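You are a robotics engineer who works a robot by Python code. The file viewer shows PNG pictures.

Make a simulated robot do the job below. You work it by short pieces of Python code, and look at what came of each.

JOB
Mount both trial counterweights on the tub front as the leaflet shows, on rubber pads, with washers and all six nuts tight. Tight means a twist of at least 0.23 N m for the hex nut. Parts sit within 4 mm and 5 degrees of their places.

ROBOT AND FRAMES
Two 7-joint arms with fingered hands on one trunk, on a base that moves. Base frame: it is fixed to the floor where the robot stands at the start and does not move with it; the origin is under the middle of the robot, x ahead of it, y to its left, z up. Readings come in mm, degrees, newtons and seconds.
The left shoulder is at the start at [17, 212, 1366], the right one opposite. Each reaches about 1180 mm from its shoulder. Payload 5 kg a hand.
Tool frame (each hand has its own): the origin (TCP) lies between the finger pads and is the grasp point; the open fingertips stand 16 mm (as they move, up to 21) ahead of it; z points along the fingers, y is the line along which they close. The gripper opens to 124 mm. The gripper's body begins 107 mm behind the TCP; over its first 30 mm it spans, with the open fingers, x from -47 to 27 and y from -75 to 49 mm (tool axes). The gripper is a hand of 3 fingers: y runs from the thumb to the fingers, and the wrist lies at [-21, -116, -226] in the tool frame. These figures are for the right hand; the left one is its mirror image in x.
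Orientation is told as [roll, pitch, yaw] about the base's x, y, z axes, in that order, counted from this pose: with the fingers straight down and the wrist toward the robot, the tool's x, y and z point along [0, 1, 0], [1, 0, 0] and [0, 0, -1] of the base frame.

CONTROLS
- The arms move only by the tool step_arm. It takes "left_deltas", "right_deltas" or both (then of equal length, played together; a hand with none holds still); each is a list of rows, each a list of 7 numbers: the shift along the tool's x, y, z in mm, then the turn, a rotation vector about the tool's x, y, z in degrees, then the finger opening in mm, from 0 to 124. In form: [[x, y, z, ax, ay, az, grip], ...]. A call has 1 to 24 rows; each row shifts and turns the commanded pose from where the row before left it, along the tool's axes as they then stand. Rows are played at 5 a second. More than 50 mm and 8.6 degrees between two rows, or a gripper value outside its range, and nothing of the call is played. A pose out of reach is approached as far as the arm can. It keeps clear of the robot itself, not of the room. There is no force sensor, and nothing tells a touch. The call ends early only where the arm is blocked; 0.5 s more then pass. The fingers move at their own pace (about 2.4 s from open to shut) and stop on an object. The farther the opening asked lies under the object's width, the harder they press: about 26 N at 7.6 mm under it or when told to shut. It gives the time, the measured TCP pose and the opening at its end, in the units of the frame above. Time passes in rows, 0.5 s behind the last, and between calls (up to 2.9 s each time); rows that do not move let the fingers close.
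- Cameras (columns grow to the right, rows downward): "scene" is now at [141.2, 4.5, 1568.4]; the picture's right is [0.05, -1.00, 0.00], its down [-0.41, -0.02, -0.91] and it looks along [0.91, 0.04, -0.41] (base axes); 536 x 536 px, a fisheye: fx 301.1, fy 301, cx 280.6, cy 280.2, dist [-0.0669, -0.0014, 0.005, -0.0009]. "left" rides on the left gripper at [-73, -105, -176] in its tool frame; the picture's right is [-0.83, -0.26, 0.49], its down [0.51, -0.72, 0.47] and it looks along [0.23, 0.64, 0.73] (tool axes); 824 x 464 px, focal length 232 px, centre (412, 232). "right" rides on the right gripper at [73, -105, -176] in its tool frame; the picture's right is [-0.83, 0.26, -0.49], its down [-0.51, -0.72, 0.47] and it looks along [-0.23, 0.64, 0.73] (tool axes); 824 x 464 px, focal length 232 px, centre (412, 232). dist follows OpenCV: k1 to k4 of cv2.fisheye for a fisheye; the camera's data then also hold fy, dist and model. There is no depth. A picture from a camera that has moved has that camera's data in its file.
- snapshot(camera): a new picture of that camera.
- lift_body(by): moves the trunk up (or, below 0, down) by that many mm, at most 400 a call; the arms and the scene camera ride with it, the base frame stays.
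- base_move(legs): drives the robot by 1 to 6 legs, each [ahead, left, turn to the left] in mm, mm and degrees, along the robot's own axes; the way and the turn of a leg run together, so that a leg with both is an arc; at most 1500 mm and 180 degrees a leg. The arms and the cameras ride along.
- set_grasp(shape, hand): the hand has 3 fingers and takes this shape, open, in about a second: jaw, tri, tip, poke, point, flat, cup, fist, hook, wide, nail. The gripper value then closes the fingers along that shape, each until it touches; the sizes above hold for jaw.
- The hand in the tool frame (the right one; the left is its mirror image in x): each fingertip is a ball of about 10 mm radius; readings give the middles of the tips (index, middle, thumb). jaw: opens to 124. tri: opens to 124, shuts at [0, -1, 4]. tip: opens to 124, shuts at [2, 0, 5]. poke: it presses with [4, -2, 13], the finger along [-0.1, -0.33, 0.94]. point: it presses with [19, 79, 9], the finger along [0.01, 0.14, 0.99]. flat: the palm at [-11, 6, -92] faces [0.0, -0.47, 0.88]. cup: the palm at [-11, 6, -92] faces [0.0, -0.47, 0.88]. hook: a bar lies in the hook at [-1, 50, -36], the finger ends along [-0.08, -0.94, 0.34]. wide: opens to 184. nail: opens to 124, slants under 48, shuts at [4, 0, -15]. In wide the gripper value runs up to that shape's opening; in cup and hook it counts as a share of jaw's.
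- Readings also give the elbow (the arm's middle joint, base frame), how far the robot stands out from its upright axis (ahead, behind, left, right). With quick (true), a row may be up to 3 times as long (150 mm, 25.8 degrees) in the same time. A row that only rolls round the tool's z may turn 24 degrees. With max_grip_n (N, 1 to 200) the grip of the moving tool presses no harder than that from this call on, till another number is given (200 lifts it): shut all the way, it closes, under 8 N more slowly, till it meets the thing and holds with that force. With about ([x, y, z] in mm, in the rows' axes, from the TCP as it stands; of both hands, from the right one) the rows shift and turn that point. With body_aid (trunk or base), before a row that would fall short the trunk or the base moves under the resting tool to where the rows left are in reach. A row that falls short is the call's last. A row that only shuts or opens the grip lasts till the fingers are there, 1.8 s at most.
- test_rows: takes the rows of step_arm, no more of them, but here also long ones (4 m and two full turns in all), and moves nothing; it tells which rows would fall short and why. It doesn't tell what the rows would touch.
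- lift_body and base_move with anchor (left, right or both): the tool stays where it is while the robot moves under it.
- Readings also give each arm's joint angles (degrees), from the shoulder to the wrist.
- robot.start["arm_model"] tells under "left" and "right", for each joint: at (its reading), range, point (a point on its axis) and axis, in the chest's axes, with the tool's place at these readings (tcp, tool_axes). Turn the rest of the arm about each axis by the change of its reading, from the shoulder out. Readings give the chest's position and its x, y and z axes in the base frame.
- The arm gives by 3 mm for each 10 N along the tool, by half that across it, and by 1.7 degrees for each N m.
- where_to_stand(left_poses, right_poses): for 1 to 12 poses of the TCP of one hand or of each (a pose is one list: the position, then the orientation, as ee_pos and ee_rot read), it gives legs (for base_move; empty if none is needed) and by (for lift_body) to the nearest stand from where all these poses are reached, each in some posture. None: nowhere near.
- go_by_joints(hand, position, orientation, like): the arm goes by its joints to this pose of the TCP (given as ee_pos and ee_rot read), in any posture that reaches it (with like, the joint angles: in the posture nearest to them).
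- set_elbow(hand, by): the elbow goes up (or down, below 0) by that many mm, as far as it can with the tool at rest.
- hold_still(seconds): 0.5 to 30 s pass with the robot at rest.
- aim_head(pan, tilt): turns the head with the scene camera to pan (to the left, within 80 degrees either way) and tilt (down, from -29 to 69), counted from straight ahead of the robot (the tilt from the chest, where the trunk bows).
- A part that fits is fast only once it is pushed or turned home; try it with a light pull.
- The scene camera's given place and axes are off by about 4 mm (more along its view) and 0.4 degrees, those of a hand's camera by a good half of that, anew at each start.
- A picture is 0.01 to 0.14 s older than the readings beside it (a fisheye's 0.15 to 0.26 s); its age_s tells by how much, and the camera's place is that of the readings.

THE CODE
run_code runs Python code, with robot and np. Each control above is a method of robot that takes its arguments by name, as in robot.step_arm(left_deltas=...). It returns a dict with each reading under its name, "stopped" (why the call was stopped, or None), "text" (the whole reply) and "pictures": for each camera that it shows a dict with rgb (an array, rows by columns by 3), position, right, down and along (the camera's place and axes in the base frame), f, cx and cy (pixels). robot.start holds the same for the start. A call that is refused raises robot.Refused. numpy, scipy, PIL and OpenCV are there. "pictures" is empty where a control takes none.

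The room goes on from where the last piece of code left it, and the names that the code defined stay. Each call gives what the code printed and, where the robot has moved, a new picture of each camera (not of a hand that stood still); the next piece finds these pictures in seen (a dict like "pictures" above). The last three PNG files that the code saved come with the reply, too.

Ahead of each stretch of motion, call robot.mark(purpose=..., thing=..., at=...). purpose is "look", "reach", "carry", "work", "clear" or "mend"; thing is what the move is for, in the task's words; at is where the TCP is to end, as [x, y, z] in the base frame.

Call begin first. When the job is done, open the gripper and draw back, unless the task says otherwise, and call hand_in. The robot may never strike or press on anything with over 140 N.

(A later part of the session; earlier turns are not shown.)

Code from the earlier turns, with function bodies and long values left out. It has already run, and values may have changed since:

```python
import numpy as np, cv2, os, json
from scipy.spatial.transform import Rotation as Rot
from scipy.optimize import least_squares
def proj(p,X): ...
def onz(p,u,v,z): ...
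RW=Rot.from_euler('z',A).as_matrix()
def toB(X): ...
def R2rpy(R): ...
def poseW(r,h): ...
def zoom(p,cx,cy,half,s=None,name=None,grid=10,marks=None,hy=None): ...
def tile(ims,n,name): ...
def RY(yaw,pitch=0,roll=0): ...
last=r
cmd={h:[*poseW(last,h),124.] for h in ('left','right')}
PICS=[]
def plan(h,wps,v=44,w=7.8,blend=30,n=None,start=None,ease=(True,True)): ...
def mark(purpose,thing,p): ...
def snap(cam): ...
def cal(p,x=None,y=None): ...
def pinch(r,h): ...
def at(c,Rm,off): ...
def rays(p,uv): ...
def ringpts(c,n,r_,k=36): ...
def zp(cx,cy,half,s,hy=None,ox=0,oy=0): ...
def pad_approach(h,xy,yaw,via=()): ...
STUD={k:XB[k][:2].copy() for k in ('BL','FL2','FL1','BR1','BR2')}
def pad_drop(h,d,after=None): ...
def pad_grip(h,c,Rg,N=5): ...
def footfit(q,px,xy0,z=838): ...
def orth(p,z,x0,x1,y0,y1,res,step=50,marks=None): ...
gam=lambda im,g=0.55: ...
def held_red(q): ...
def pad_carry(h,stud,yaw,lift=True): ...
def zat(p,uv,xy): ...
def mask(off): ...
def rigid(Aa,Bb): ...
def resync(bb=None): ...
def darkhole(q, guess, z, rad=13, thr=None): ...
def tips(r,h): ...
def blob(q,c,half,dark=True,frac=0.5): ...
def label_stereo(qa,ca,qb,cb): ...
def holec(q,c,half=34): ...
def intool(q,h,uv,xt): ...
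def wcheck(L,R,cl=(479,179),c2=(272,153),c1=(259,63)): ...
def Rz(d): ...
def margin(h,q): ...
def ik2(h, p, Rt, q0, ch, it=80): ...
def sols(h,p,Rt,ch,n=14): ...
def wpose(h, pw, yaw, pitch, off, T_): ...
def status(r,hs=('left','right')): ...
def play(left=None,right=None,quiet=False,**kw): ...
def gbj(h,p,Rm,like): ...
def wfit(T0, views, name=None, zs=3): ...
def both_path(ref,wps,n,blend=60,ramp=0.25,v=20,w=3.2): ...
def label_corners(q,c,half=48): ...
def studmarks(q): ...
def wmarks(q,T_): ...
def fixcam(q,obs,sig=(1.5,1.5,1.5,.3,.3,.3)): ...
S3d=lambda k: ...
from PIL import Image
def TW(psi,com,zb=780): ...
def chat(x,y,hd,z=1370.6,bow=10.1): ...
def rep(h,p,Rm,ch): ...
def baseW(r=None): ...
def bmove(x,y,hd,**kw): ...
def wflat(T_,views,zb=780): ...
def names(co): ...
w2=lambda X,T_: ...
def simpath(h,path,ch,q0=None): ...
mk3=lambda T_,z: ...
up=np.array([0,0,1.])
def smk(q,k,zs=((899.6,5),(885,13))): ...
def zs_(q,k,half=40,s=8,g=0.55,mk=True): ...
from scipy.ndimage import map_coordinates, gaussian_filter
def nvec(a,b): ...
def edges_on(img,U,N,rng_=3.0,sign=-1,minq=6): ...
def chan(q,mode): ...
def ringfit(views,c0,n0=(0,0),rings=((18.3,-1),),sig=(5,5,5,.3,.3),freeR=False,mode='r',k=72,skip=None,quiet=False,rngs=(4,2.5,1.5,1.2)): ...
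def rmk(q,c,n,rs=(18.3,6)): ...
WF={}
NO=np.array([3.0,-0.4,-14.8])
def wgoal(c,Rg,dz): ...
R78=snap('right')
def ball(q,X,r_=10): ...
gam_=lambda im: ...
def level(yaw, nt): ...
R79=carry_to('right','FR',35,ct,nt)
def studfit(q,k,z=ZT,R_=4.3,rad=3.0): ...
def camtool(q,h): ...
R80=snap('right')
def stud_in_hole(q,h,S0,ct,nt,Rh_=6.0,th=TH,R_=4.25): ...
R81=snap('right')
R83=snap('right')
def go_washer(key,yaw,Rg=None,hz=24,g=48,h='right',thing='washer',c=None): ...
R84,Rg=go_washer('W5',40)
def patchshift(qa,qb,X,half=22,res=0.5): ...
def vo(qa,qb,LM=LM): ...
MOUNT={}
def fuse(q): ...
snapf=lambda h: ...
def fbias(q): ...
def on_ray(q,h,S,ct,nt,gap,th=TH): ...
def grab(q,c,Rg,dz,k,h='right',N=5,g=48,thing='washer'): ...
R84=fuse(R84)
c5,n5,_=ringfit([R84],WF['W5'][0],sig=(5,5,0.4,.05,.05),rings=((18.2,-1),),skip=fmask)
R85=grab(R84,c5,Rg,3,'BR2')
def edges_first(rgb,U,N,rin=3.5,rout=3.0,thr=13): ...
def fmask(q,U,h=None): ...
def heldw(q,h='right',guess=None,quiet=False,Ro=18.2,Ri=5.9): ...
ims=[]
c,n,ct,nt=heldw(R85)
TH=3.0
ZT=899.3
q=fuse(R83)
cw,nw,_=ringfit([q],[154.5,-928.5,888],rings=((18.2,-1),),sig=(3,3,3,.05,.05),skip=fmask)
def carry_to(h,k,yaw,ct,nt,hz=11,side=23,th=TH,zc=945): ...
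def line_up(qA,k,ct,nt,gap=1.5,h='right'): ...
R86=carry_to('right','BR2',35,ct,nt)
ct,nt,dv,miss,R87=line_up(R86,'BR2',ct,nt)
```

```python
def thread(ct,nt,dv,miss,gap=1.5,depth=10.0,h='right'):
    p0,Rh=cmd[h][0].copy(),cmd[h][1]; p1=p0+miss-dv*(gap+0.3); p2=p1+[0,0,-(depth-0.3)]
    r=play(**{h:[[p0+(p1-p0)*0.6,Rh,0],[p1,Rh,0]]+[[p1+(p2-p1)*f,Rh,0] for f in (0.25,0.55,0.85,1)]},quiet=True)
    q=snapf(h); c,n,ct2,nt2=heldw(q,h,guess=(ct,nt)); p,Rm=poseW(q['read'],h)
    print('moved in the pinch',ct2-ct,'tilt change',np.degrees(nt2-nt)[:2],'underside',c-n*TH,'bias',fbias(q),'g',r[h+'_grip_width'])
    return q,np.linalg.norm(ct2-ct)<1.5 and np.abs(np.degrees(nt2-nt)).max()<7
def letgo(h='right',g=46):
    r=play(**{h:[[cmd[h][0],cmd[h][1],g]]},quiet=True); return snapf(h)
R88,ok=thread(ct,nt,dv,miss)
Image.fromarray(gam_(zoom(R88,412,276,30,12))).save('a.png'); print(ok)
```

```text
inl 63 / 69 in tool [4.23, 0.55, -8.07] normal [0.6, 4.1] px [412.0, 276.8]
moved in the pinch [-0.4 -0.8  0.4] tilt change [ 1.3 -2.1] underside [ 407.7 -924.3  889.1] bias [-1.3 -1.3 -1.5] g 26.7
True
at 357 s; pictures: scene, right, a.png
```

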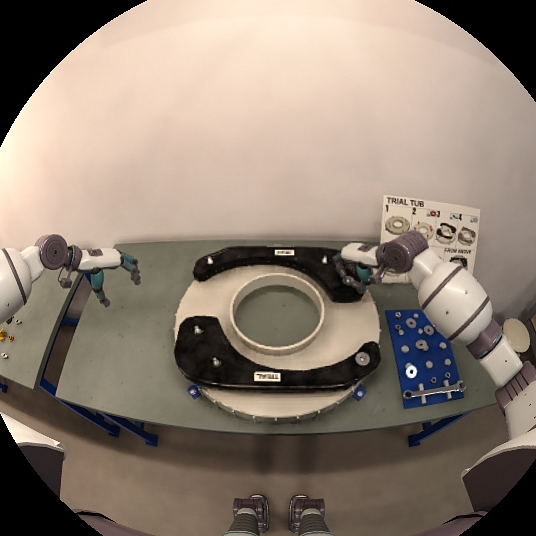

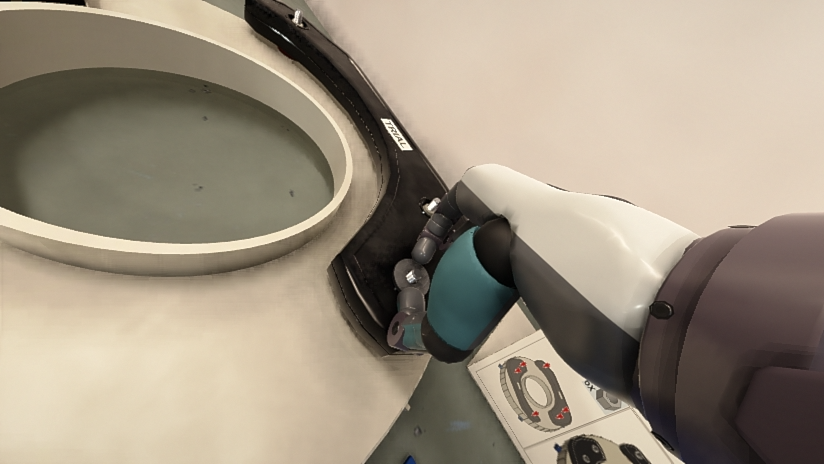

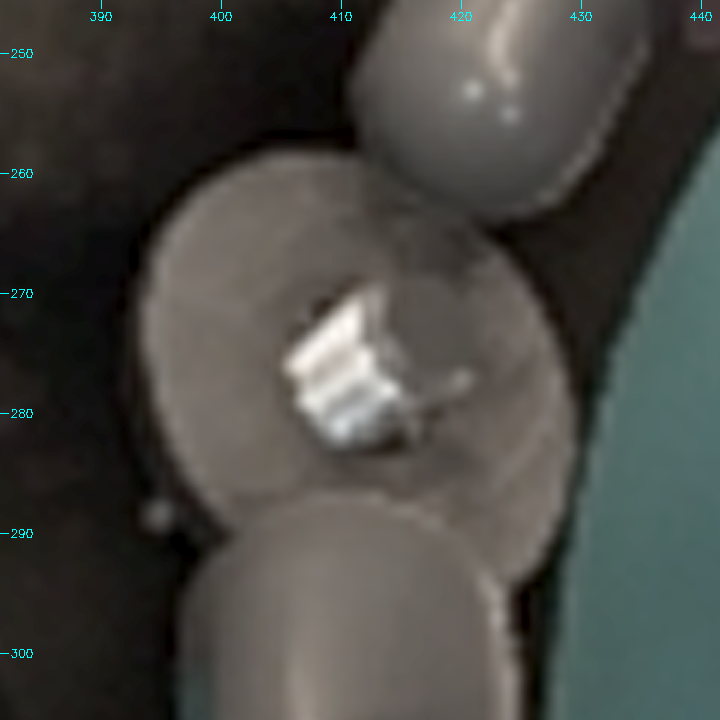

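```python
R89=letgo()
cw,nw,_=ringfit([R89],[407.7,-924.3,890],rings=((18.2,-1),),sig=(3,3,3,.05,.05),skip=fmask)
R90,Rg=go_washer('W2',5); R90=fuse(R90)
c5,n5,_=ringfit([R90],WF['W2'][0],sig=(5,5,1.0,.05,.05),rings=((18.2,-1),),skip=fmask)
tile([gam_(zoom(R89,411,276,35,10,marks=rmk(R89,cw,nw))),gam_(zoom(R90,405,283,35,10,marks=rmk(R90,c5,n5)))],2,'a.png')
```

```text
c [407.16, -924.49, 891.38] tilt 0.5 toward -91 R [18.2] inl 68 / 68 med 0.06
t360.8 right p [  288.4 -1208.3   801. ] rpy [ 0.  -0.9  5.2] dp [-2.  -1.6  1.7] dr [-0.01, 0.1, 0.2] g 48.5 tips [[3.3, 34.4, -13.8], [-13.6, -3.3, -56.6], [3.0, -34.3, -17.0]]
c [289.14, -1203.88, 789.99] tilt 0.2 toward -55 R [18.2] inl 56 / 56 med 0.06
at 361 s; pictures: scene, right, a.png
```

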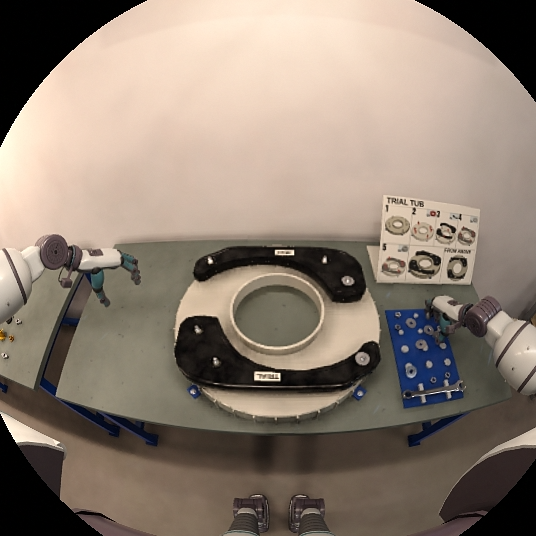

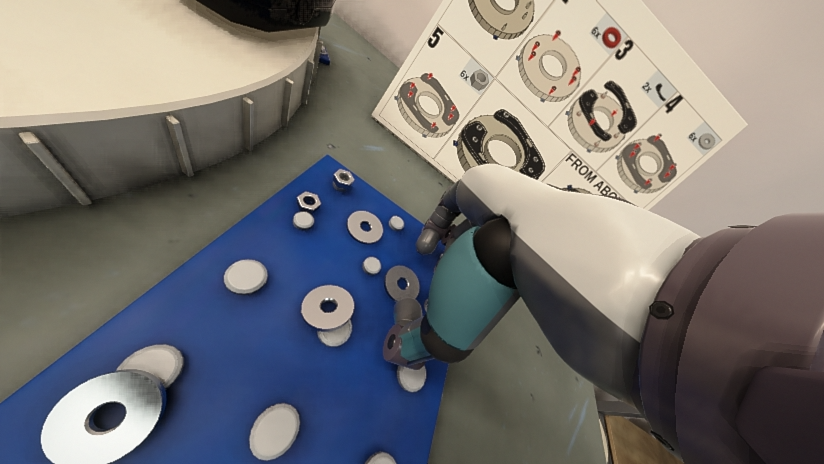

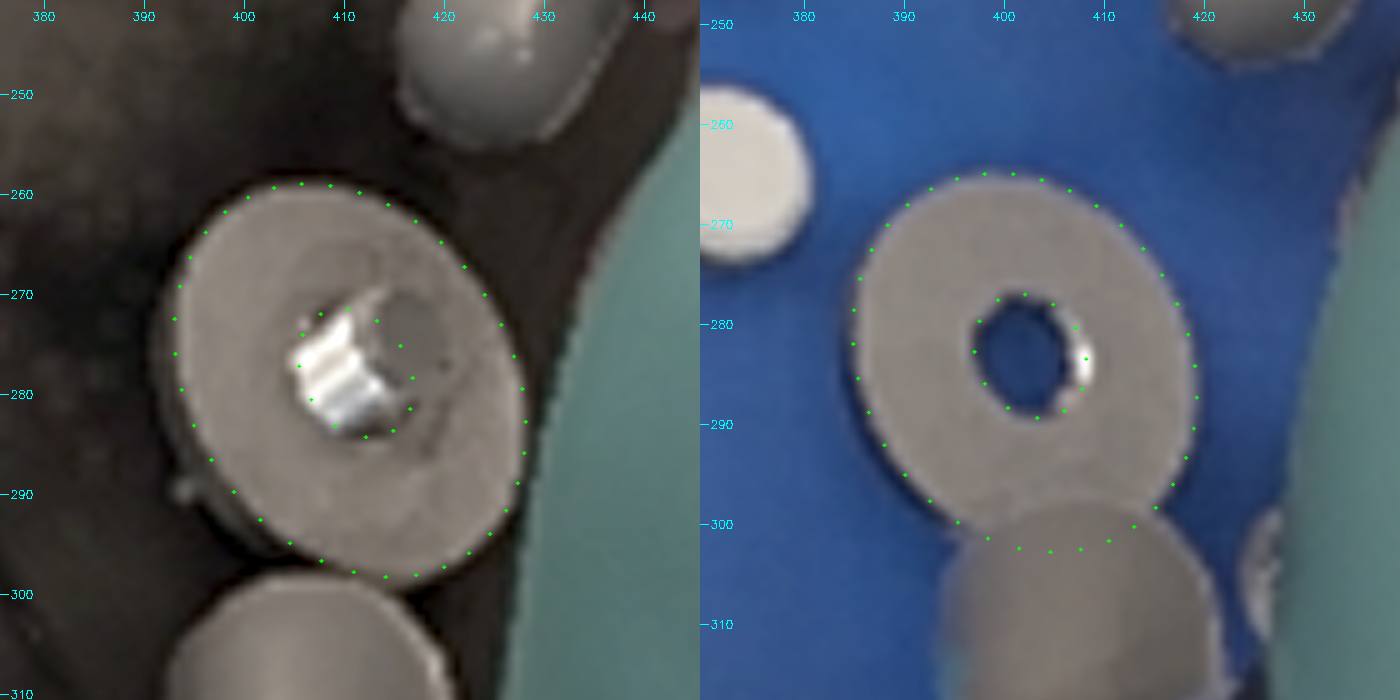

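```python
R91=grab(R90,c5,Rg,6,'BR1')
c,n,ct,nt=heldw(R91)
Image.fromarray(gam_(zoom(R91,412,277,35,12,marks=rmk(R91,c,n)))).save('a.png')
```

```text
shut 28.3 (array([  313.2, -1200.4,   797.3]), array([  264.1, -1206.6,   797.4]))
lifted 27.3
inl 60 / 67 in tool [4.47, 0.69, -8.14] normal [-1.1, 0.8] px [411.9, 276.5]
at 364 s; pictures: scene, right, a.png
```

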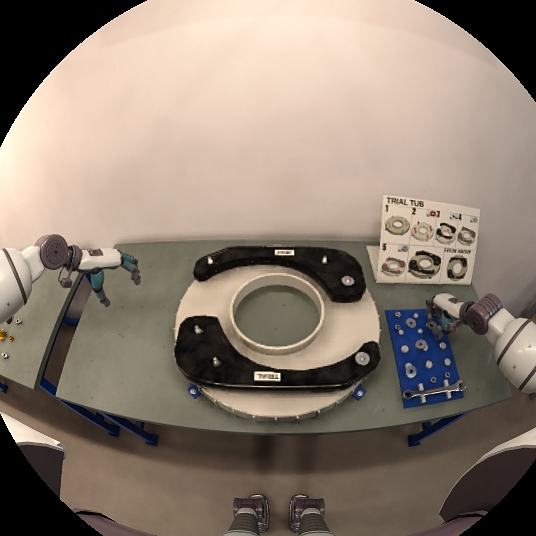

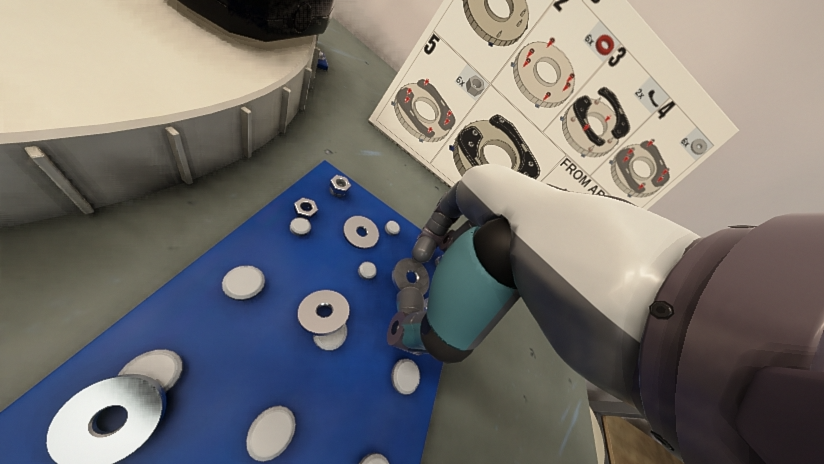

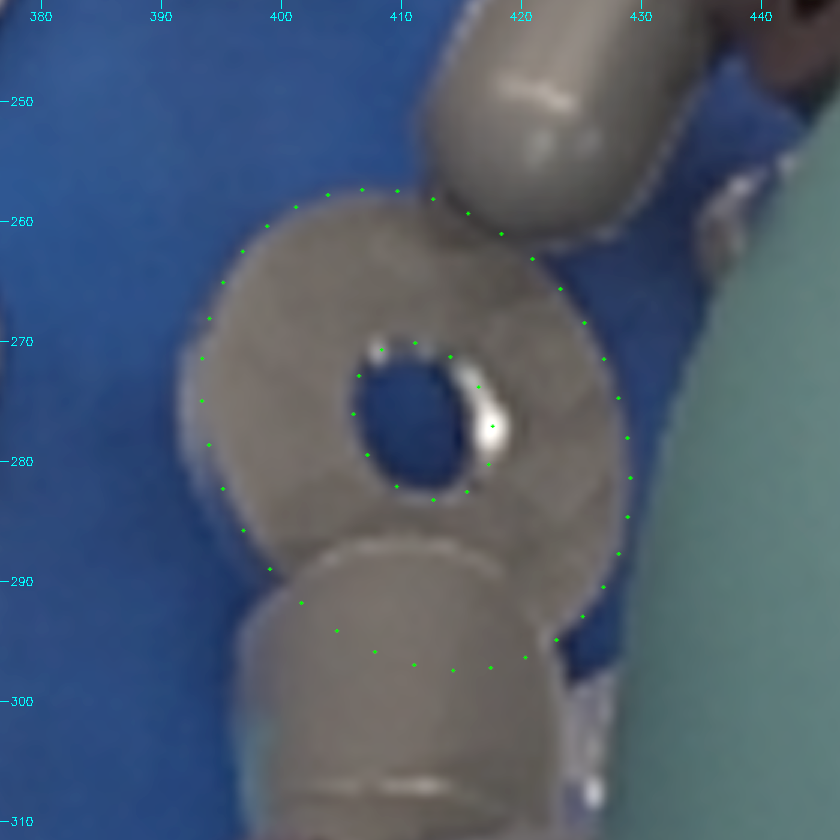

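```python
R92=carry_to('right','BR1',15,ct,nt)
ct,nt,dv,miss,R93=line_up(R92,'BR1',ct,nt)
```

```text
t 367.5 g 27.2 bias [-0.7  0.7 -1. ]
inl 56 / 67 in tool [4.44, 0.77, -8.14] normal [-1.1, 1.3] px [411.9, 276.5]
c [497.77, -864.25, 899.3] tilt 0.0 toward -9 R [4.18] inl 30 / 32 med 0.12
stud seen [496.8, -864.78, 898.52] shift [0.75, 0.25, 0.0] score 327 17
miss [0.7 0.3 0. ]
at 369 s; pictures: scene, right, a.png
```

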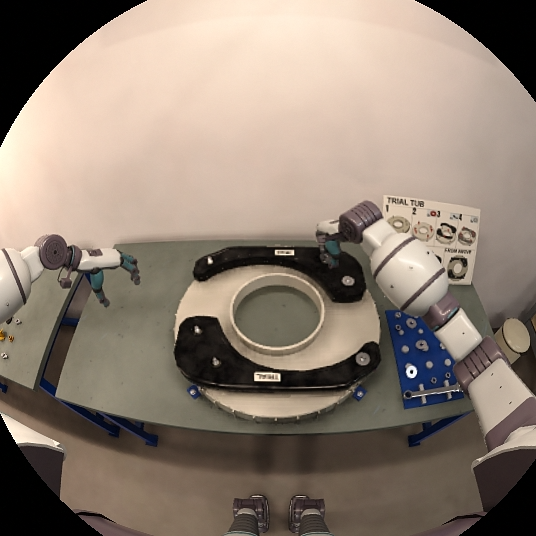

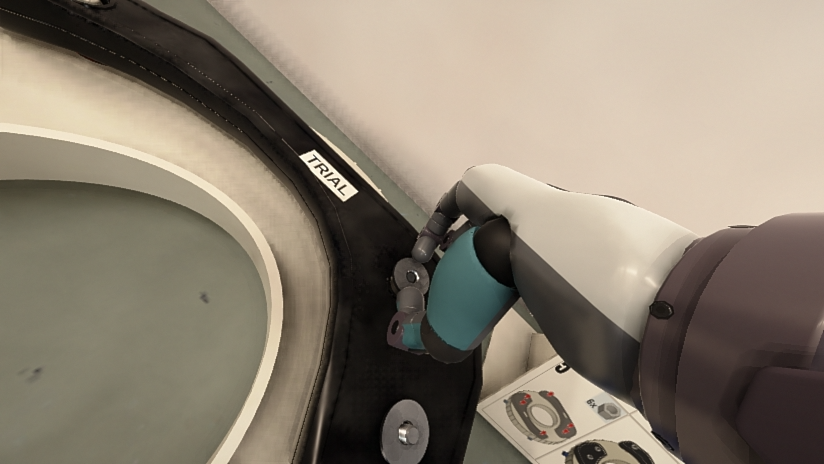

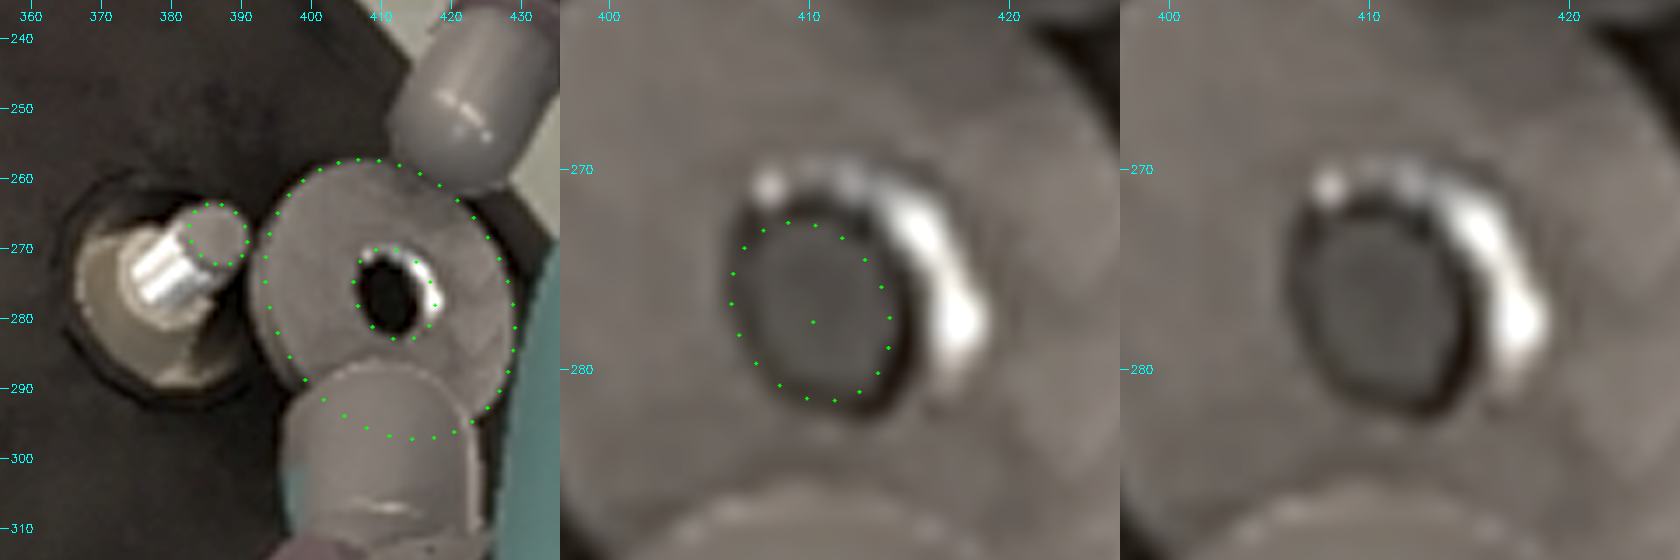

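```python
R94,ok=thread(ct,nt,dv,miss); print(ok); ims=[gam_(zoom(R94,412,276,30,10))]
if ok:
    R95=letgo()
    cw,nw,_=ringfit([R95],[497,-864.3,891],rings=((18.2,-1),),sig=(3,3,3,.05,.05),skip=fmask); ims.append(gam_(zoom(R95,411,276,30,10,marks=rmk(R95,cw,nw))))
    R96,Rg=go_washer('W1',0); R96=fuse(R96)
    c5,n5,_=ringfit([R96],WF['W1'][0],sig=(5,5,1.0,.05,.05),rings=((18.2,-1),),skip=fmask); ims.append(gam_(zoom(R96,405,283,30,10,marks=rmk(R96,c5,n5))))
tile(ims,3,'a.png')
```

```text
inl 57 / 68 in tool [6.58, 0.34, -7.27] normal [-0.9, 0.4] px [409.3, 276.1]
moved in the pinch [ 2.1 -0.4  0.9] tilt change [ 0.1 -1. ] underside [ 497.  -863.7  888.6] bias [-1.5 -0.9 -1.3] g 25.9
False
at 370 s; pictures: scene, right, a.png
```

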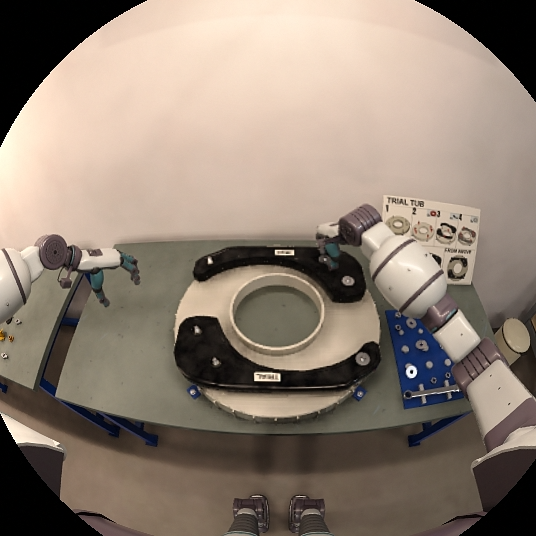

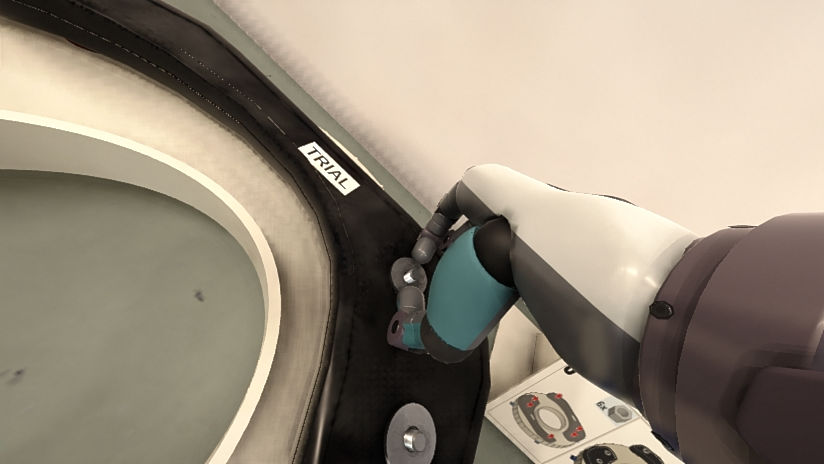

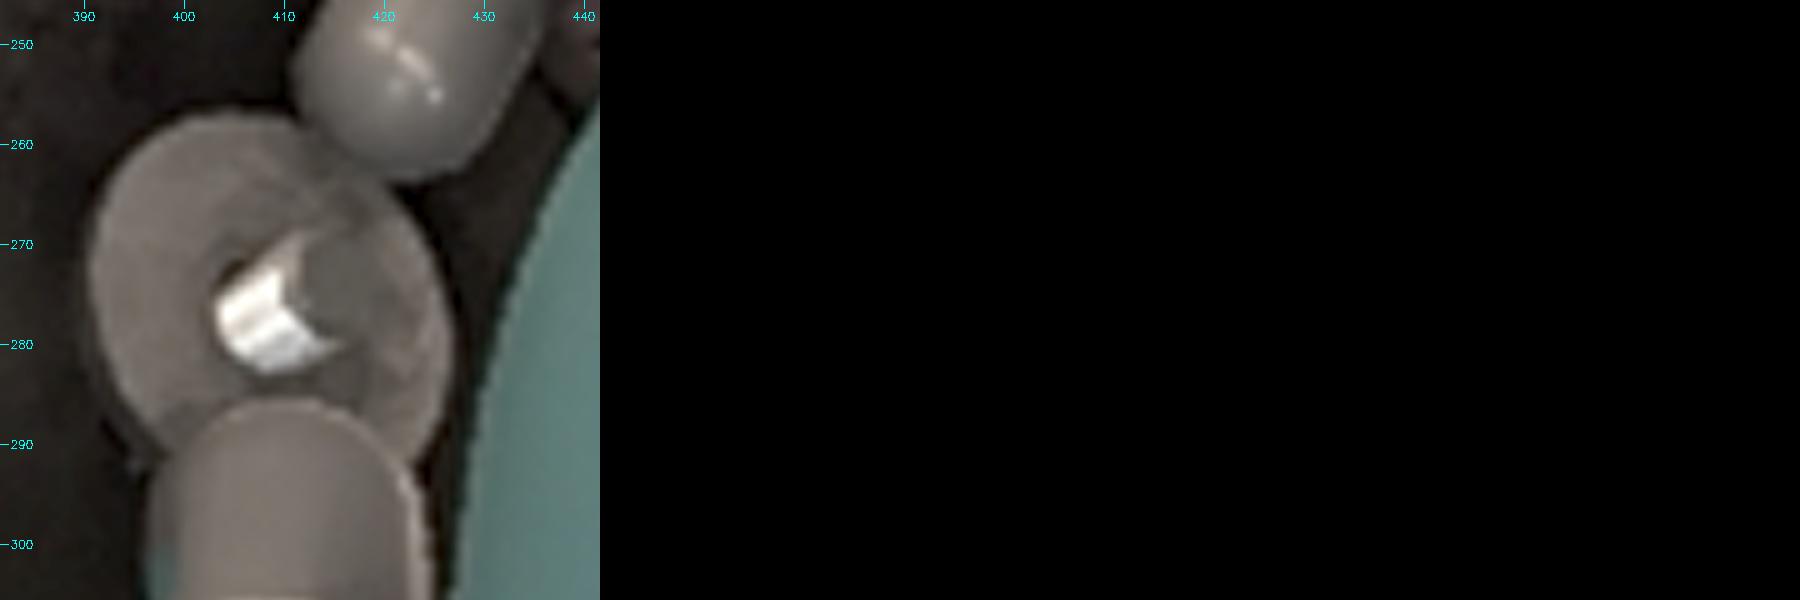

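```python
R95=letgo()
cw,nw,_=ringfit([R95],[497,-864.3,891],rings=((18.2,-1),),sig=(3,3,3,.05,.05),skip=fmask); ims=[gam_(zoom(R95,411,276,30,10,marks=rmk(R95,cw,nw)))]
R96,Rg=go_washer('W1',0); R96=fuse(R96)
c5,n5,_=ringfit([R96],WF['W1'][0],sig=(5,5,1.0,.05,.05),rings=((18.2,-1),),skip=fmask); ims.append(gam_(zoom(R96,405,283,30,10,marks=rmk(R96,c5,n5))))
tile(ims,2,'a.png')
```

```text
c [496.74, -863.45, 891.9] tilt 0.1 toward 90 R [18.2] inl 66 / 66 med 0.06
t374.7 right p [  320.9 -1149.5   797.3] rpy [-0.2 -0.9  0.2] dp [ 0.1 -1.5 -2.2] dr [-0.2, 0.1, 0.2] g 48.2 tips [[2.9, 34.1, -14.0], [-13.3, -3.8, -57.3], [3.4, -35.1, -16.3]]
c [320.29, -1144.69, 790.13] tilt 0.4 toward -54 R [18.2] inl 57 / 57 med 0.06
at 375 s; pictures: scene, right, a.png
```

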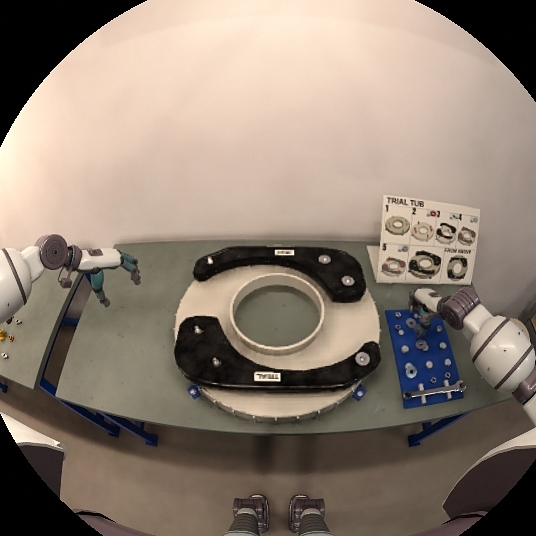

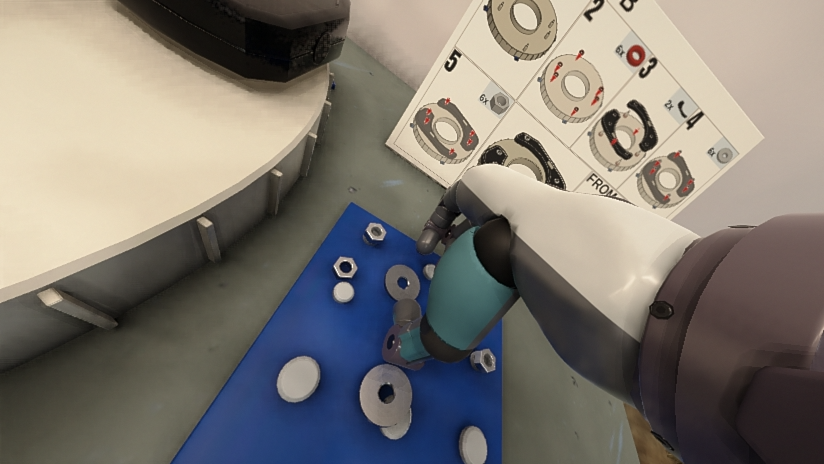

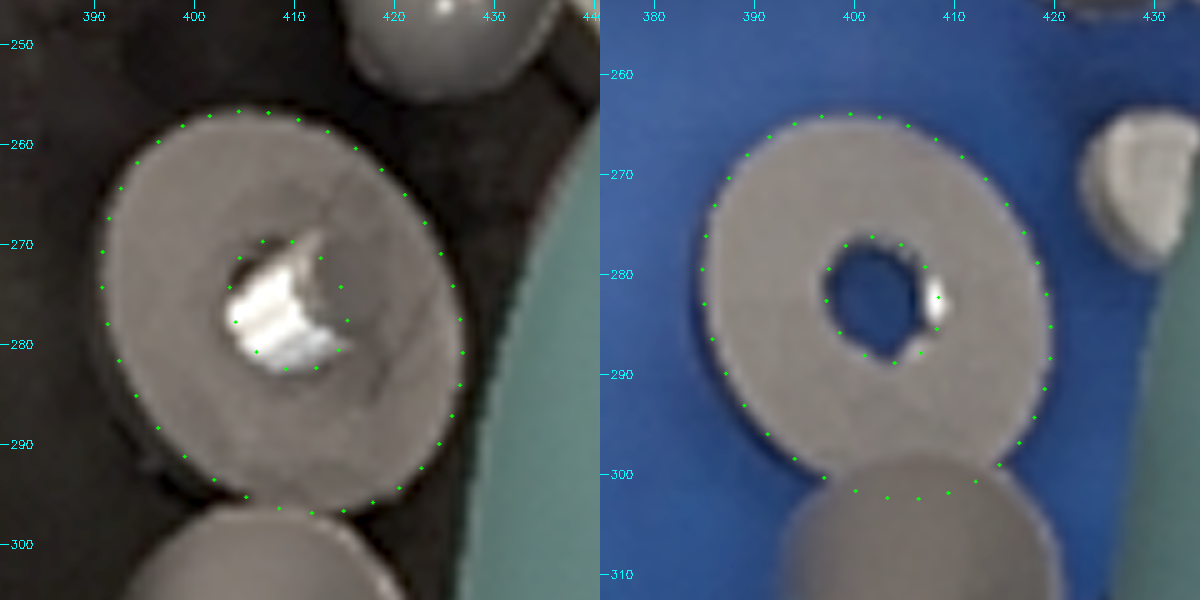

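```python
R97=grab(R96,c5,Rg,6,'BL')
c,n,ct,nt=heldw(R97)
Image.fromarray(gam_(zoom(R97,412,277,35,10,marks=rmk(R97,c,n)))).save('b.png')
assert 24<last['right_grip_width']<31 and np.linalg.norm(ct-[4.5,0.9,-8.3])<2.5
R98=carry_to('right','BL',30,ct,nt)
ct,nt,dv,miss,R99=line_up(R98,'BL',ct,nt)
```

```text
shut 26.8 (array([  342.6, -1143.2,   797.3]), array([  293.9, -1145.5,   799.3]))
lifted 26.8
inl 53 / 61 in tool [2.99, -0.31, -7.54] normal [-1.1, 1.2] px [412.6, 278.5]
t 383.1 g 26.8 bias [-2.7 -0.8 -3.4]
inl 42 / 60 in tool [3.06, -0.39, -7.49] normal [-0.8, 0.1] px [412.5, 278.6]
c [488.01, -509.2, 899.3] tilt 0.0 toward -162 R [5.38] inl 31 / 31 med 0.24
Traceback (most recent call last):
  File "code135", line 6, in <module>
    ct,nt,dv,miss,R99=line_up(R98,'BL',ct,nt)
                      ~~~~~~~^^^^^^^^^^^^^^^^
  File "code128", line 15, in line_up
    assert 3.8<Rs<4.7
           ^^^^^^^^^^
AssertionError
at 383 s; pictures: scene, right, b.png
```

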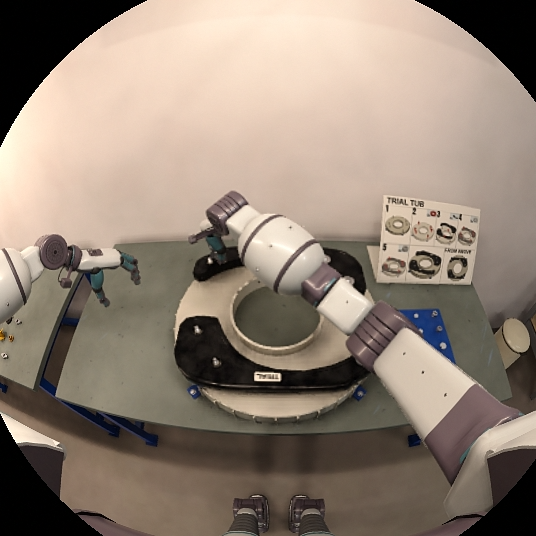

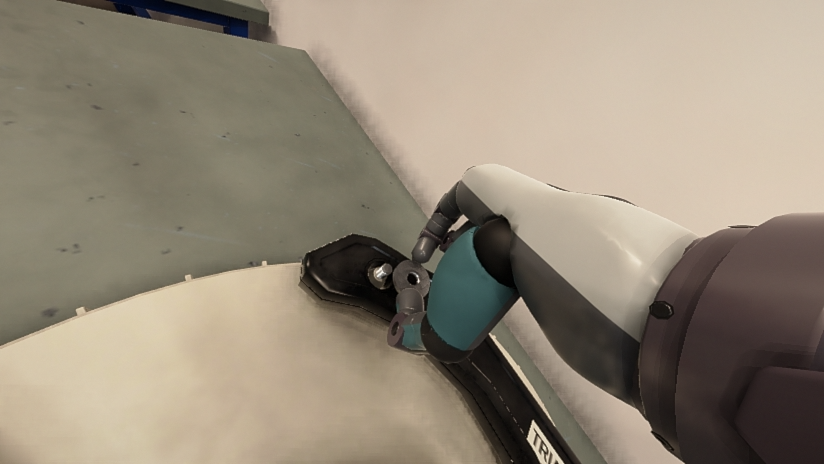

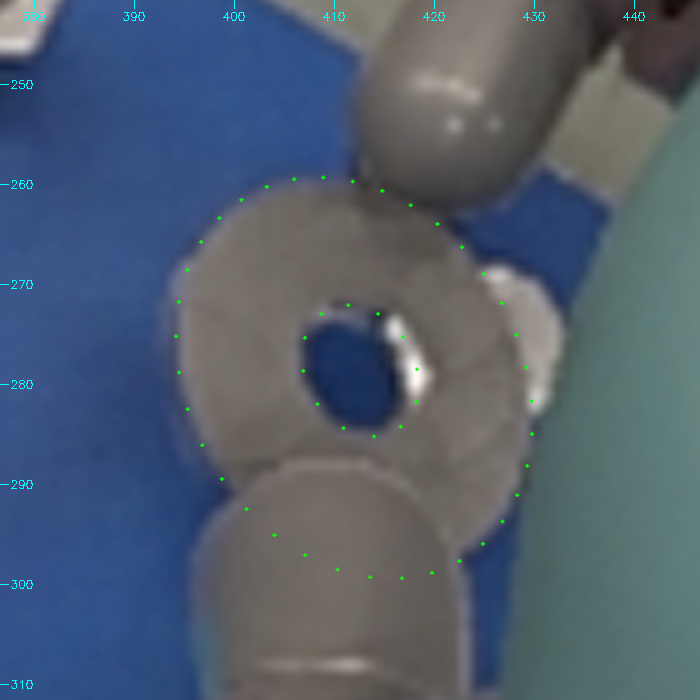

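```python
S,Rs=studfit(R98,'BL',z=ZT,rad=3.5)
tile([gam_(zoom(R98,386,272,18,20,marks=np.vstack([proj(cal(R98),ringpts(S,up,Rs,18)),proj(cal(R98),S)]))),gam_(zoom(R98,386,272,18,20))],2,'a.png')
```

```text
c [488.01, -509.2, 899.3] tilt 0.0 toward -162 R [5.38] inl 31 / 31 med 0.24
at 383 s; pictures: a.png
```

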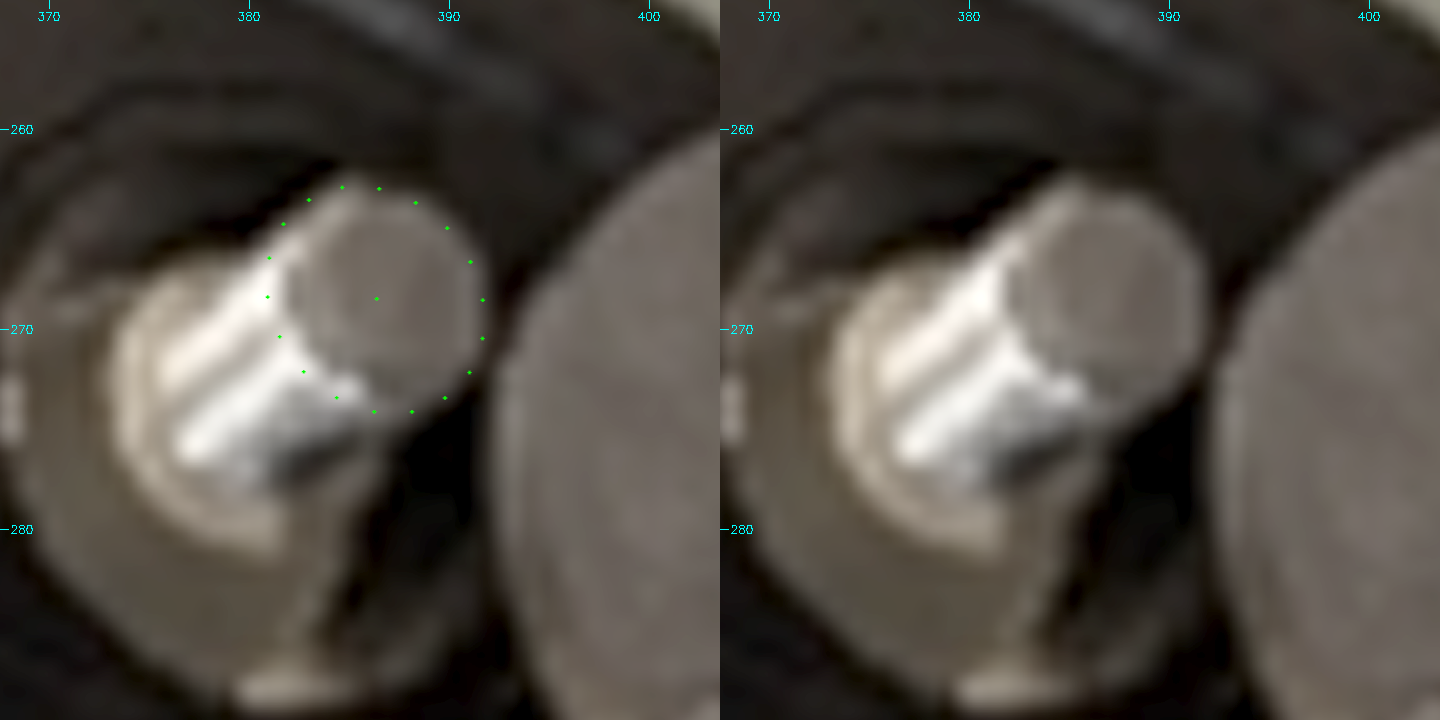

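```python
_studfit=studfit
def studfit(q,k,z=ZT,R_=4.3,rad=3.5):
    c,_=_studfit(q,k,z,rad=rad); pc=cal(q); dn=proj(pc,c-up)-proj(pc,c); dn/=np.linalg.norm(dn)
    far=lambda q_,U:((U-U.mean(0))/np.linalg.norm(U-U.mean(0),axis=1)[:,None])@dn>-0.3
    c,n,_=ringfit([q],c,rings=((R_,-1),),sig=(3,3,0.01,.001,.001),mode='l',k=36,skip=far,rngs=(2,1.2,1.0))
    print('stud px',np.round(proj(pc,c),1).tolist()); return c,R_
for q,k in ((R86,'BR2'),(R92,'BR1')): studfit(q,k)
S,Rs=studfit(R98,'BL'); assert np.linalg.norm(proj(cal(R98),S)-[387.3,267.7])<0.7
ct,nt,dv,miss,R99=line_up(R98,'BL',ct,nt)
```

```text
c [407.85, -923.73, 899.3] tilt 0.0 toward 48 R [4.27] inl 27 / 29 med 0.11
c [407.73, -923.8, 899.3] tilt 0.0 toward 106 R [4.3] inl 14 / 14 med 0.02
stud px [385.0, 267.0]
c [497.77, -864.25, 899.3] tilt 0.0 toward -9 R [4.18] inl 30 / 32 med 0.12
c [497.57, -864.25, 899.3] tilt 0.0 toward 152 R [4.3] inl 14 / 14 med 0.11
stud px [386.6, 268.1]
c [488.01, -509.2, 899.3] tilt 0.0 toward -162 R [5.38] inl 31 / 31 med 0.24
c [489.43, -509.13, 899.3] tilt 0.0 toward 137 R [4.3] inl 14 / 14 med 0.03
stud px [387.4, 267.6]
inl 42 / 60 in tool [3.06, -0.39, -7.49] normal [-0.8, 0.1] px [412.5, 278.6]
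c [488.01, -509.2, 899.3] tilt 0.0 toward -162 R [5.38] inl 31 / 31 med 0.24
c [489.43, -509.13, 899.3] tilt 0.0 toward 137 R [4.3] inl 14 / 14 med 0.03
stud px [387.4, 267.6]
stud seen [490.16, -508.78, 898.54] shift [1.0, -0.25, 0.0] score 222 19
miss [ 1.  -0.2  0. ]
at 385 s; pictures: scene, right, a.png
```

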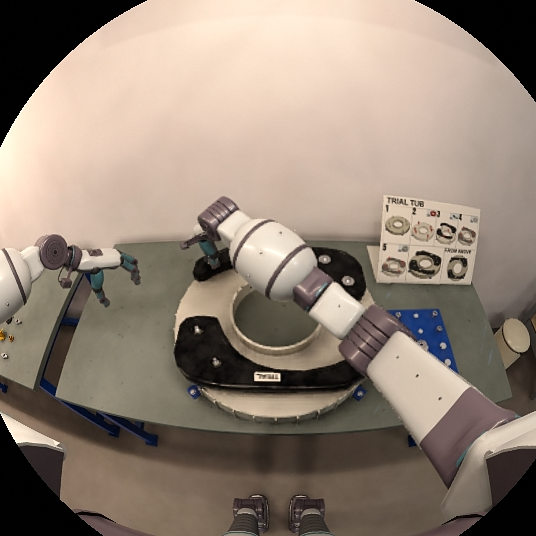

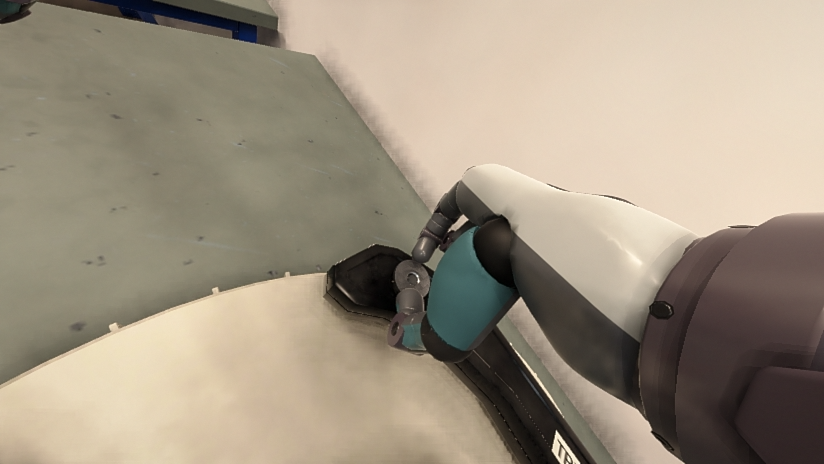

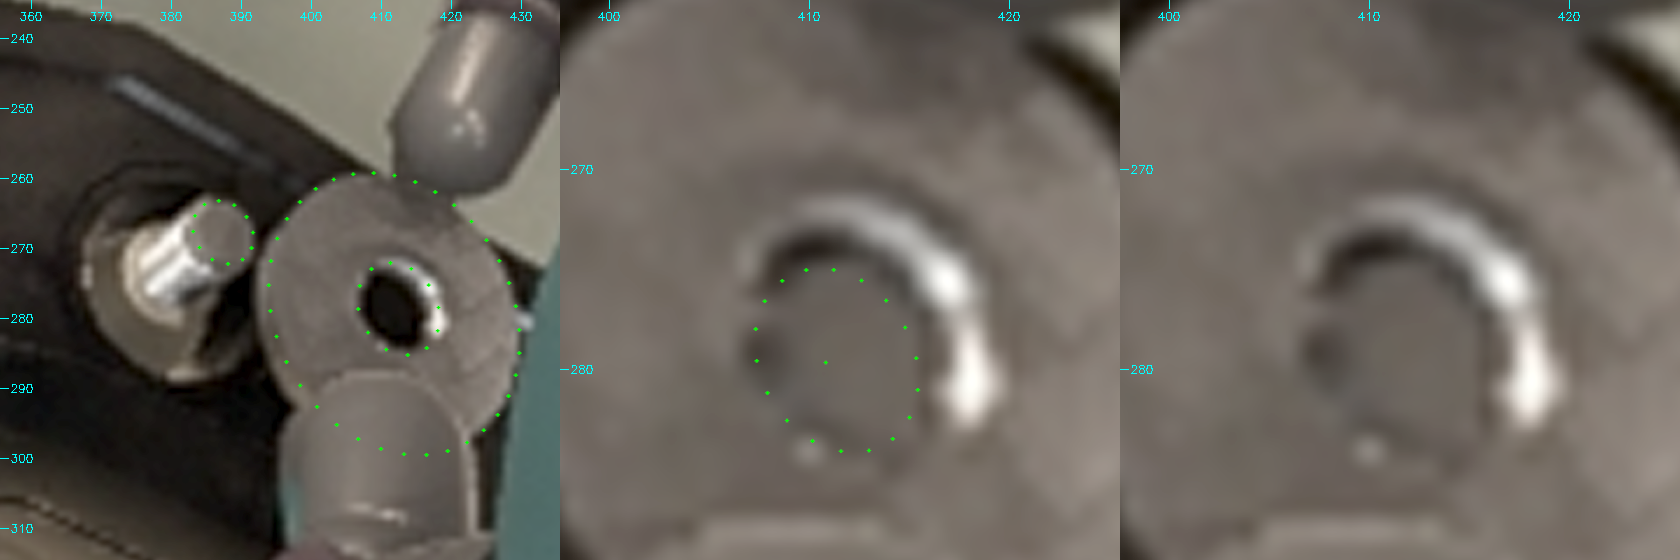

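```python
def thread(ct,nt,dv,miss,gap=1.5,depth=10.0,h='right'):
    p0,Rh=cmd[h][0].copy(),cmd[h][1]; p1=p0+miss-dv*(gap+0.3); p2=p1+[0,0,-(depth-0.3)]
    r=play(**{h:[[p0+(p1-p0)*0.6,Rh,0],[p1,Rh,0]]+[[p1+(p2-p1)*f,Rh,0] for f in (0.25,0.55,0.85,1)]},quiet=True)
    q=snapf(h); c,n,ct2,nt2=heldw(q,h,guess=(ct,nt)); z=(c-n*TH)[2]
    print('moved in the pinch',ct2-ct,'tilt change',np.degrees(nt2-nt)[:2],'underside',c-n*TH,'bias',fbias(q),'g',r[h+'_grip_width'])
    return q,z<892.5 and np.linalg.norm(ct2-ct)<3.5 and np.abs(np.degrees(nt2-nt)).max()<7
R100,ok=thread(ct,nt,dv,miss*0.8); print(ok); ims=[gam_(zoom(R100,412,276,30,10))]
if ok:
    R101=letgo()
    cw,nw,_=ringfit([R101],[489.5,-509,891],rings=((18.2,-1),),sig=(3,3,3,.05,.05),skip=fmask); ims.append(gam_(zoom(R101,411,276,30,10,marks=rmk(R101,cw,nw))))
    R102,Rg=go_washer('W3',55,Rg=RY(55,9.5),hz=26); R102=fuse(R102); n3=WF['W3'][1]
    c5,n5,_=ringfit([R102],WF['W3'][0],n0=n3[:2]/n3[2],sig=(5,5,1.0,.05,.05),rings=((18.2,-1),),skip=fmask); ims.append(gam_(zoom(R102,405,283,30,10,marks=rmk(R102,c5,n5))))
tile(ims,3,'a.png')
```

```text
inl 55 / 65 in tool [4.4, -0.27, -7.2] normal [-3.0, -0.0] px [411.1, 277.8]
moved in the pinch [1.3 0.1 0.3] tilt change [-2.2 -0.1] underside [ 490.1 -508.7  889. ] bias [-2.4 -1.5 -4. ] g 26.7
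True
c [490.31, -508.59, 891.72] tilt 0.5 toward -111 R [18.2] inl 57 / 60 med 0.07
t392.1 right p [  239.4 -1160.8   807.3] rpy [-0.1 10.  55. ] dp [-1.2 -4.5 -0.1] dr [-0.47, 0.21, 0.02] g 47.4 tips [[2.8, 33.9, -13.4], [-13.1, -4.7, -56.8], [3.3, -35.8, -17.2]]
c [235.73, -1155.65, 796.2] tilt 21.6 toward 54 R [18.2] inl 63 / 63 med 0.06
at 392 s; pictures: scene, right, a.png
```

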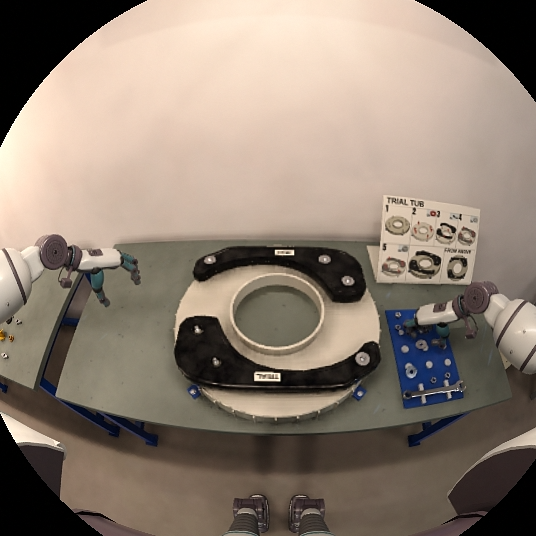

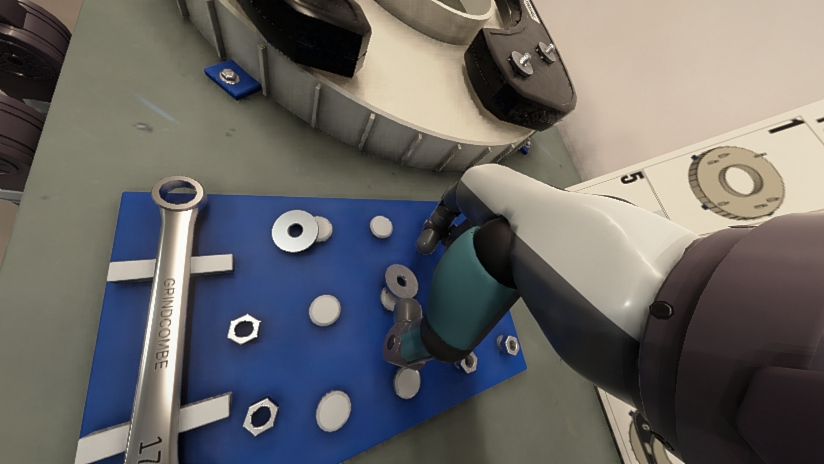

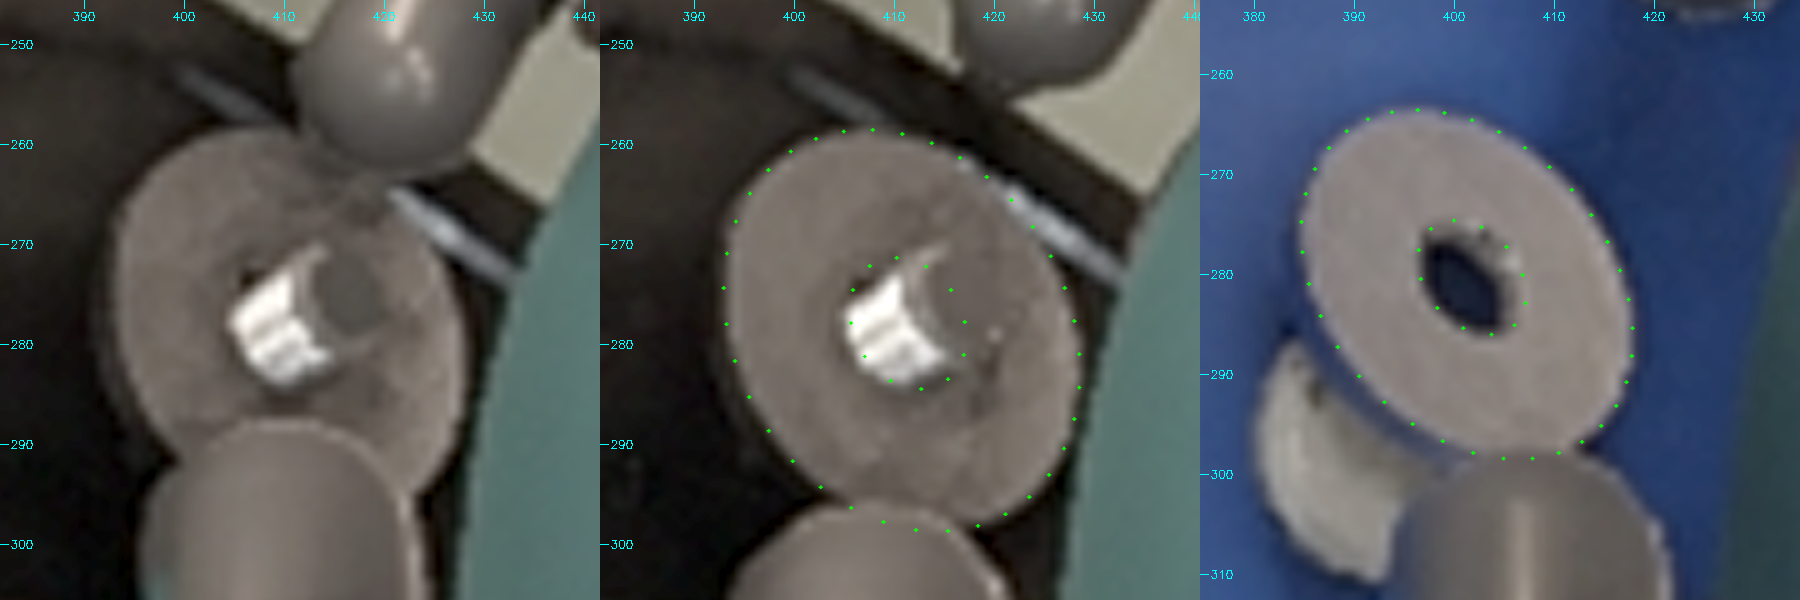

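```python
R103=grab(R102,c5,Rg,6,'FL2')
c,n,ct,nt=heldw(R103)
Image.fromarray(gam_(zoom(R103,412,277,35,12,marks=rmk(R103,c,n)))).save('a.png')
```

```text
shut 24.6 (array([  248.7, -1134.6,   797.3]), array([  223.5, -1173.9,   808.7]))
lifted 23.7
inl 55 / 59 in tool [2.58, 0.16, -7.79] normal [-1.3, 8.9] px [413.3, 278.2]
at 396 s; pictures: scene, right, a.png
```

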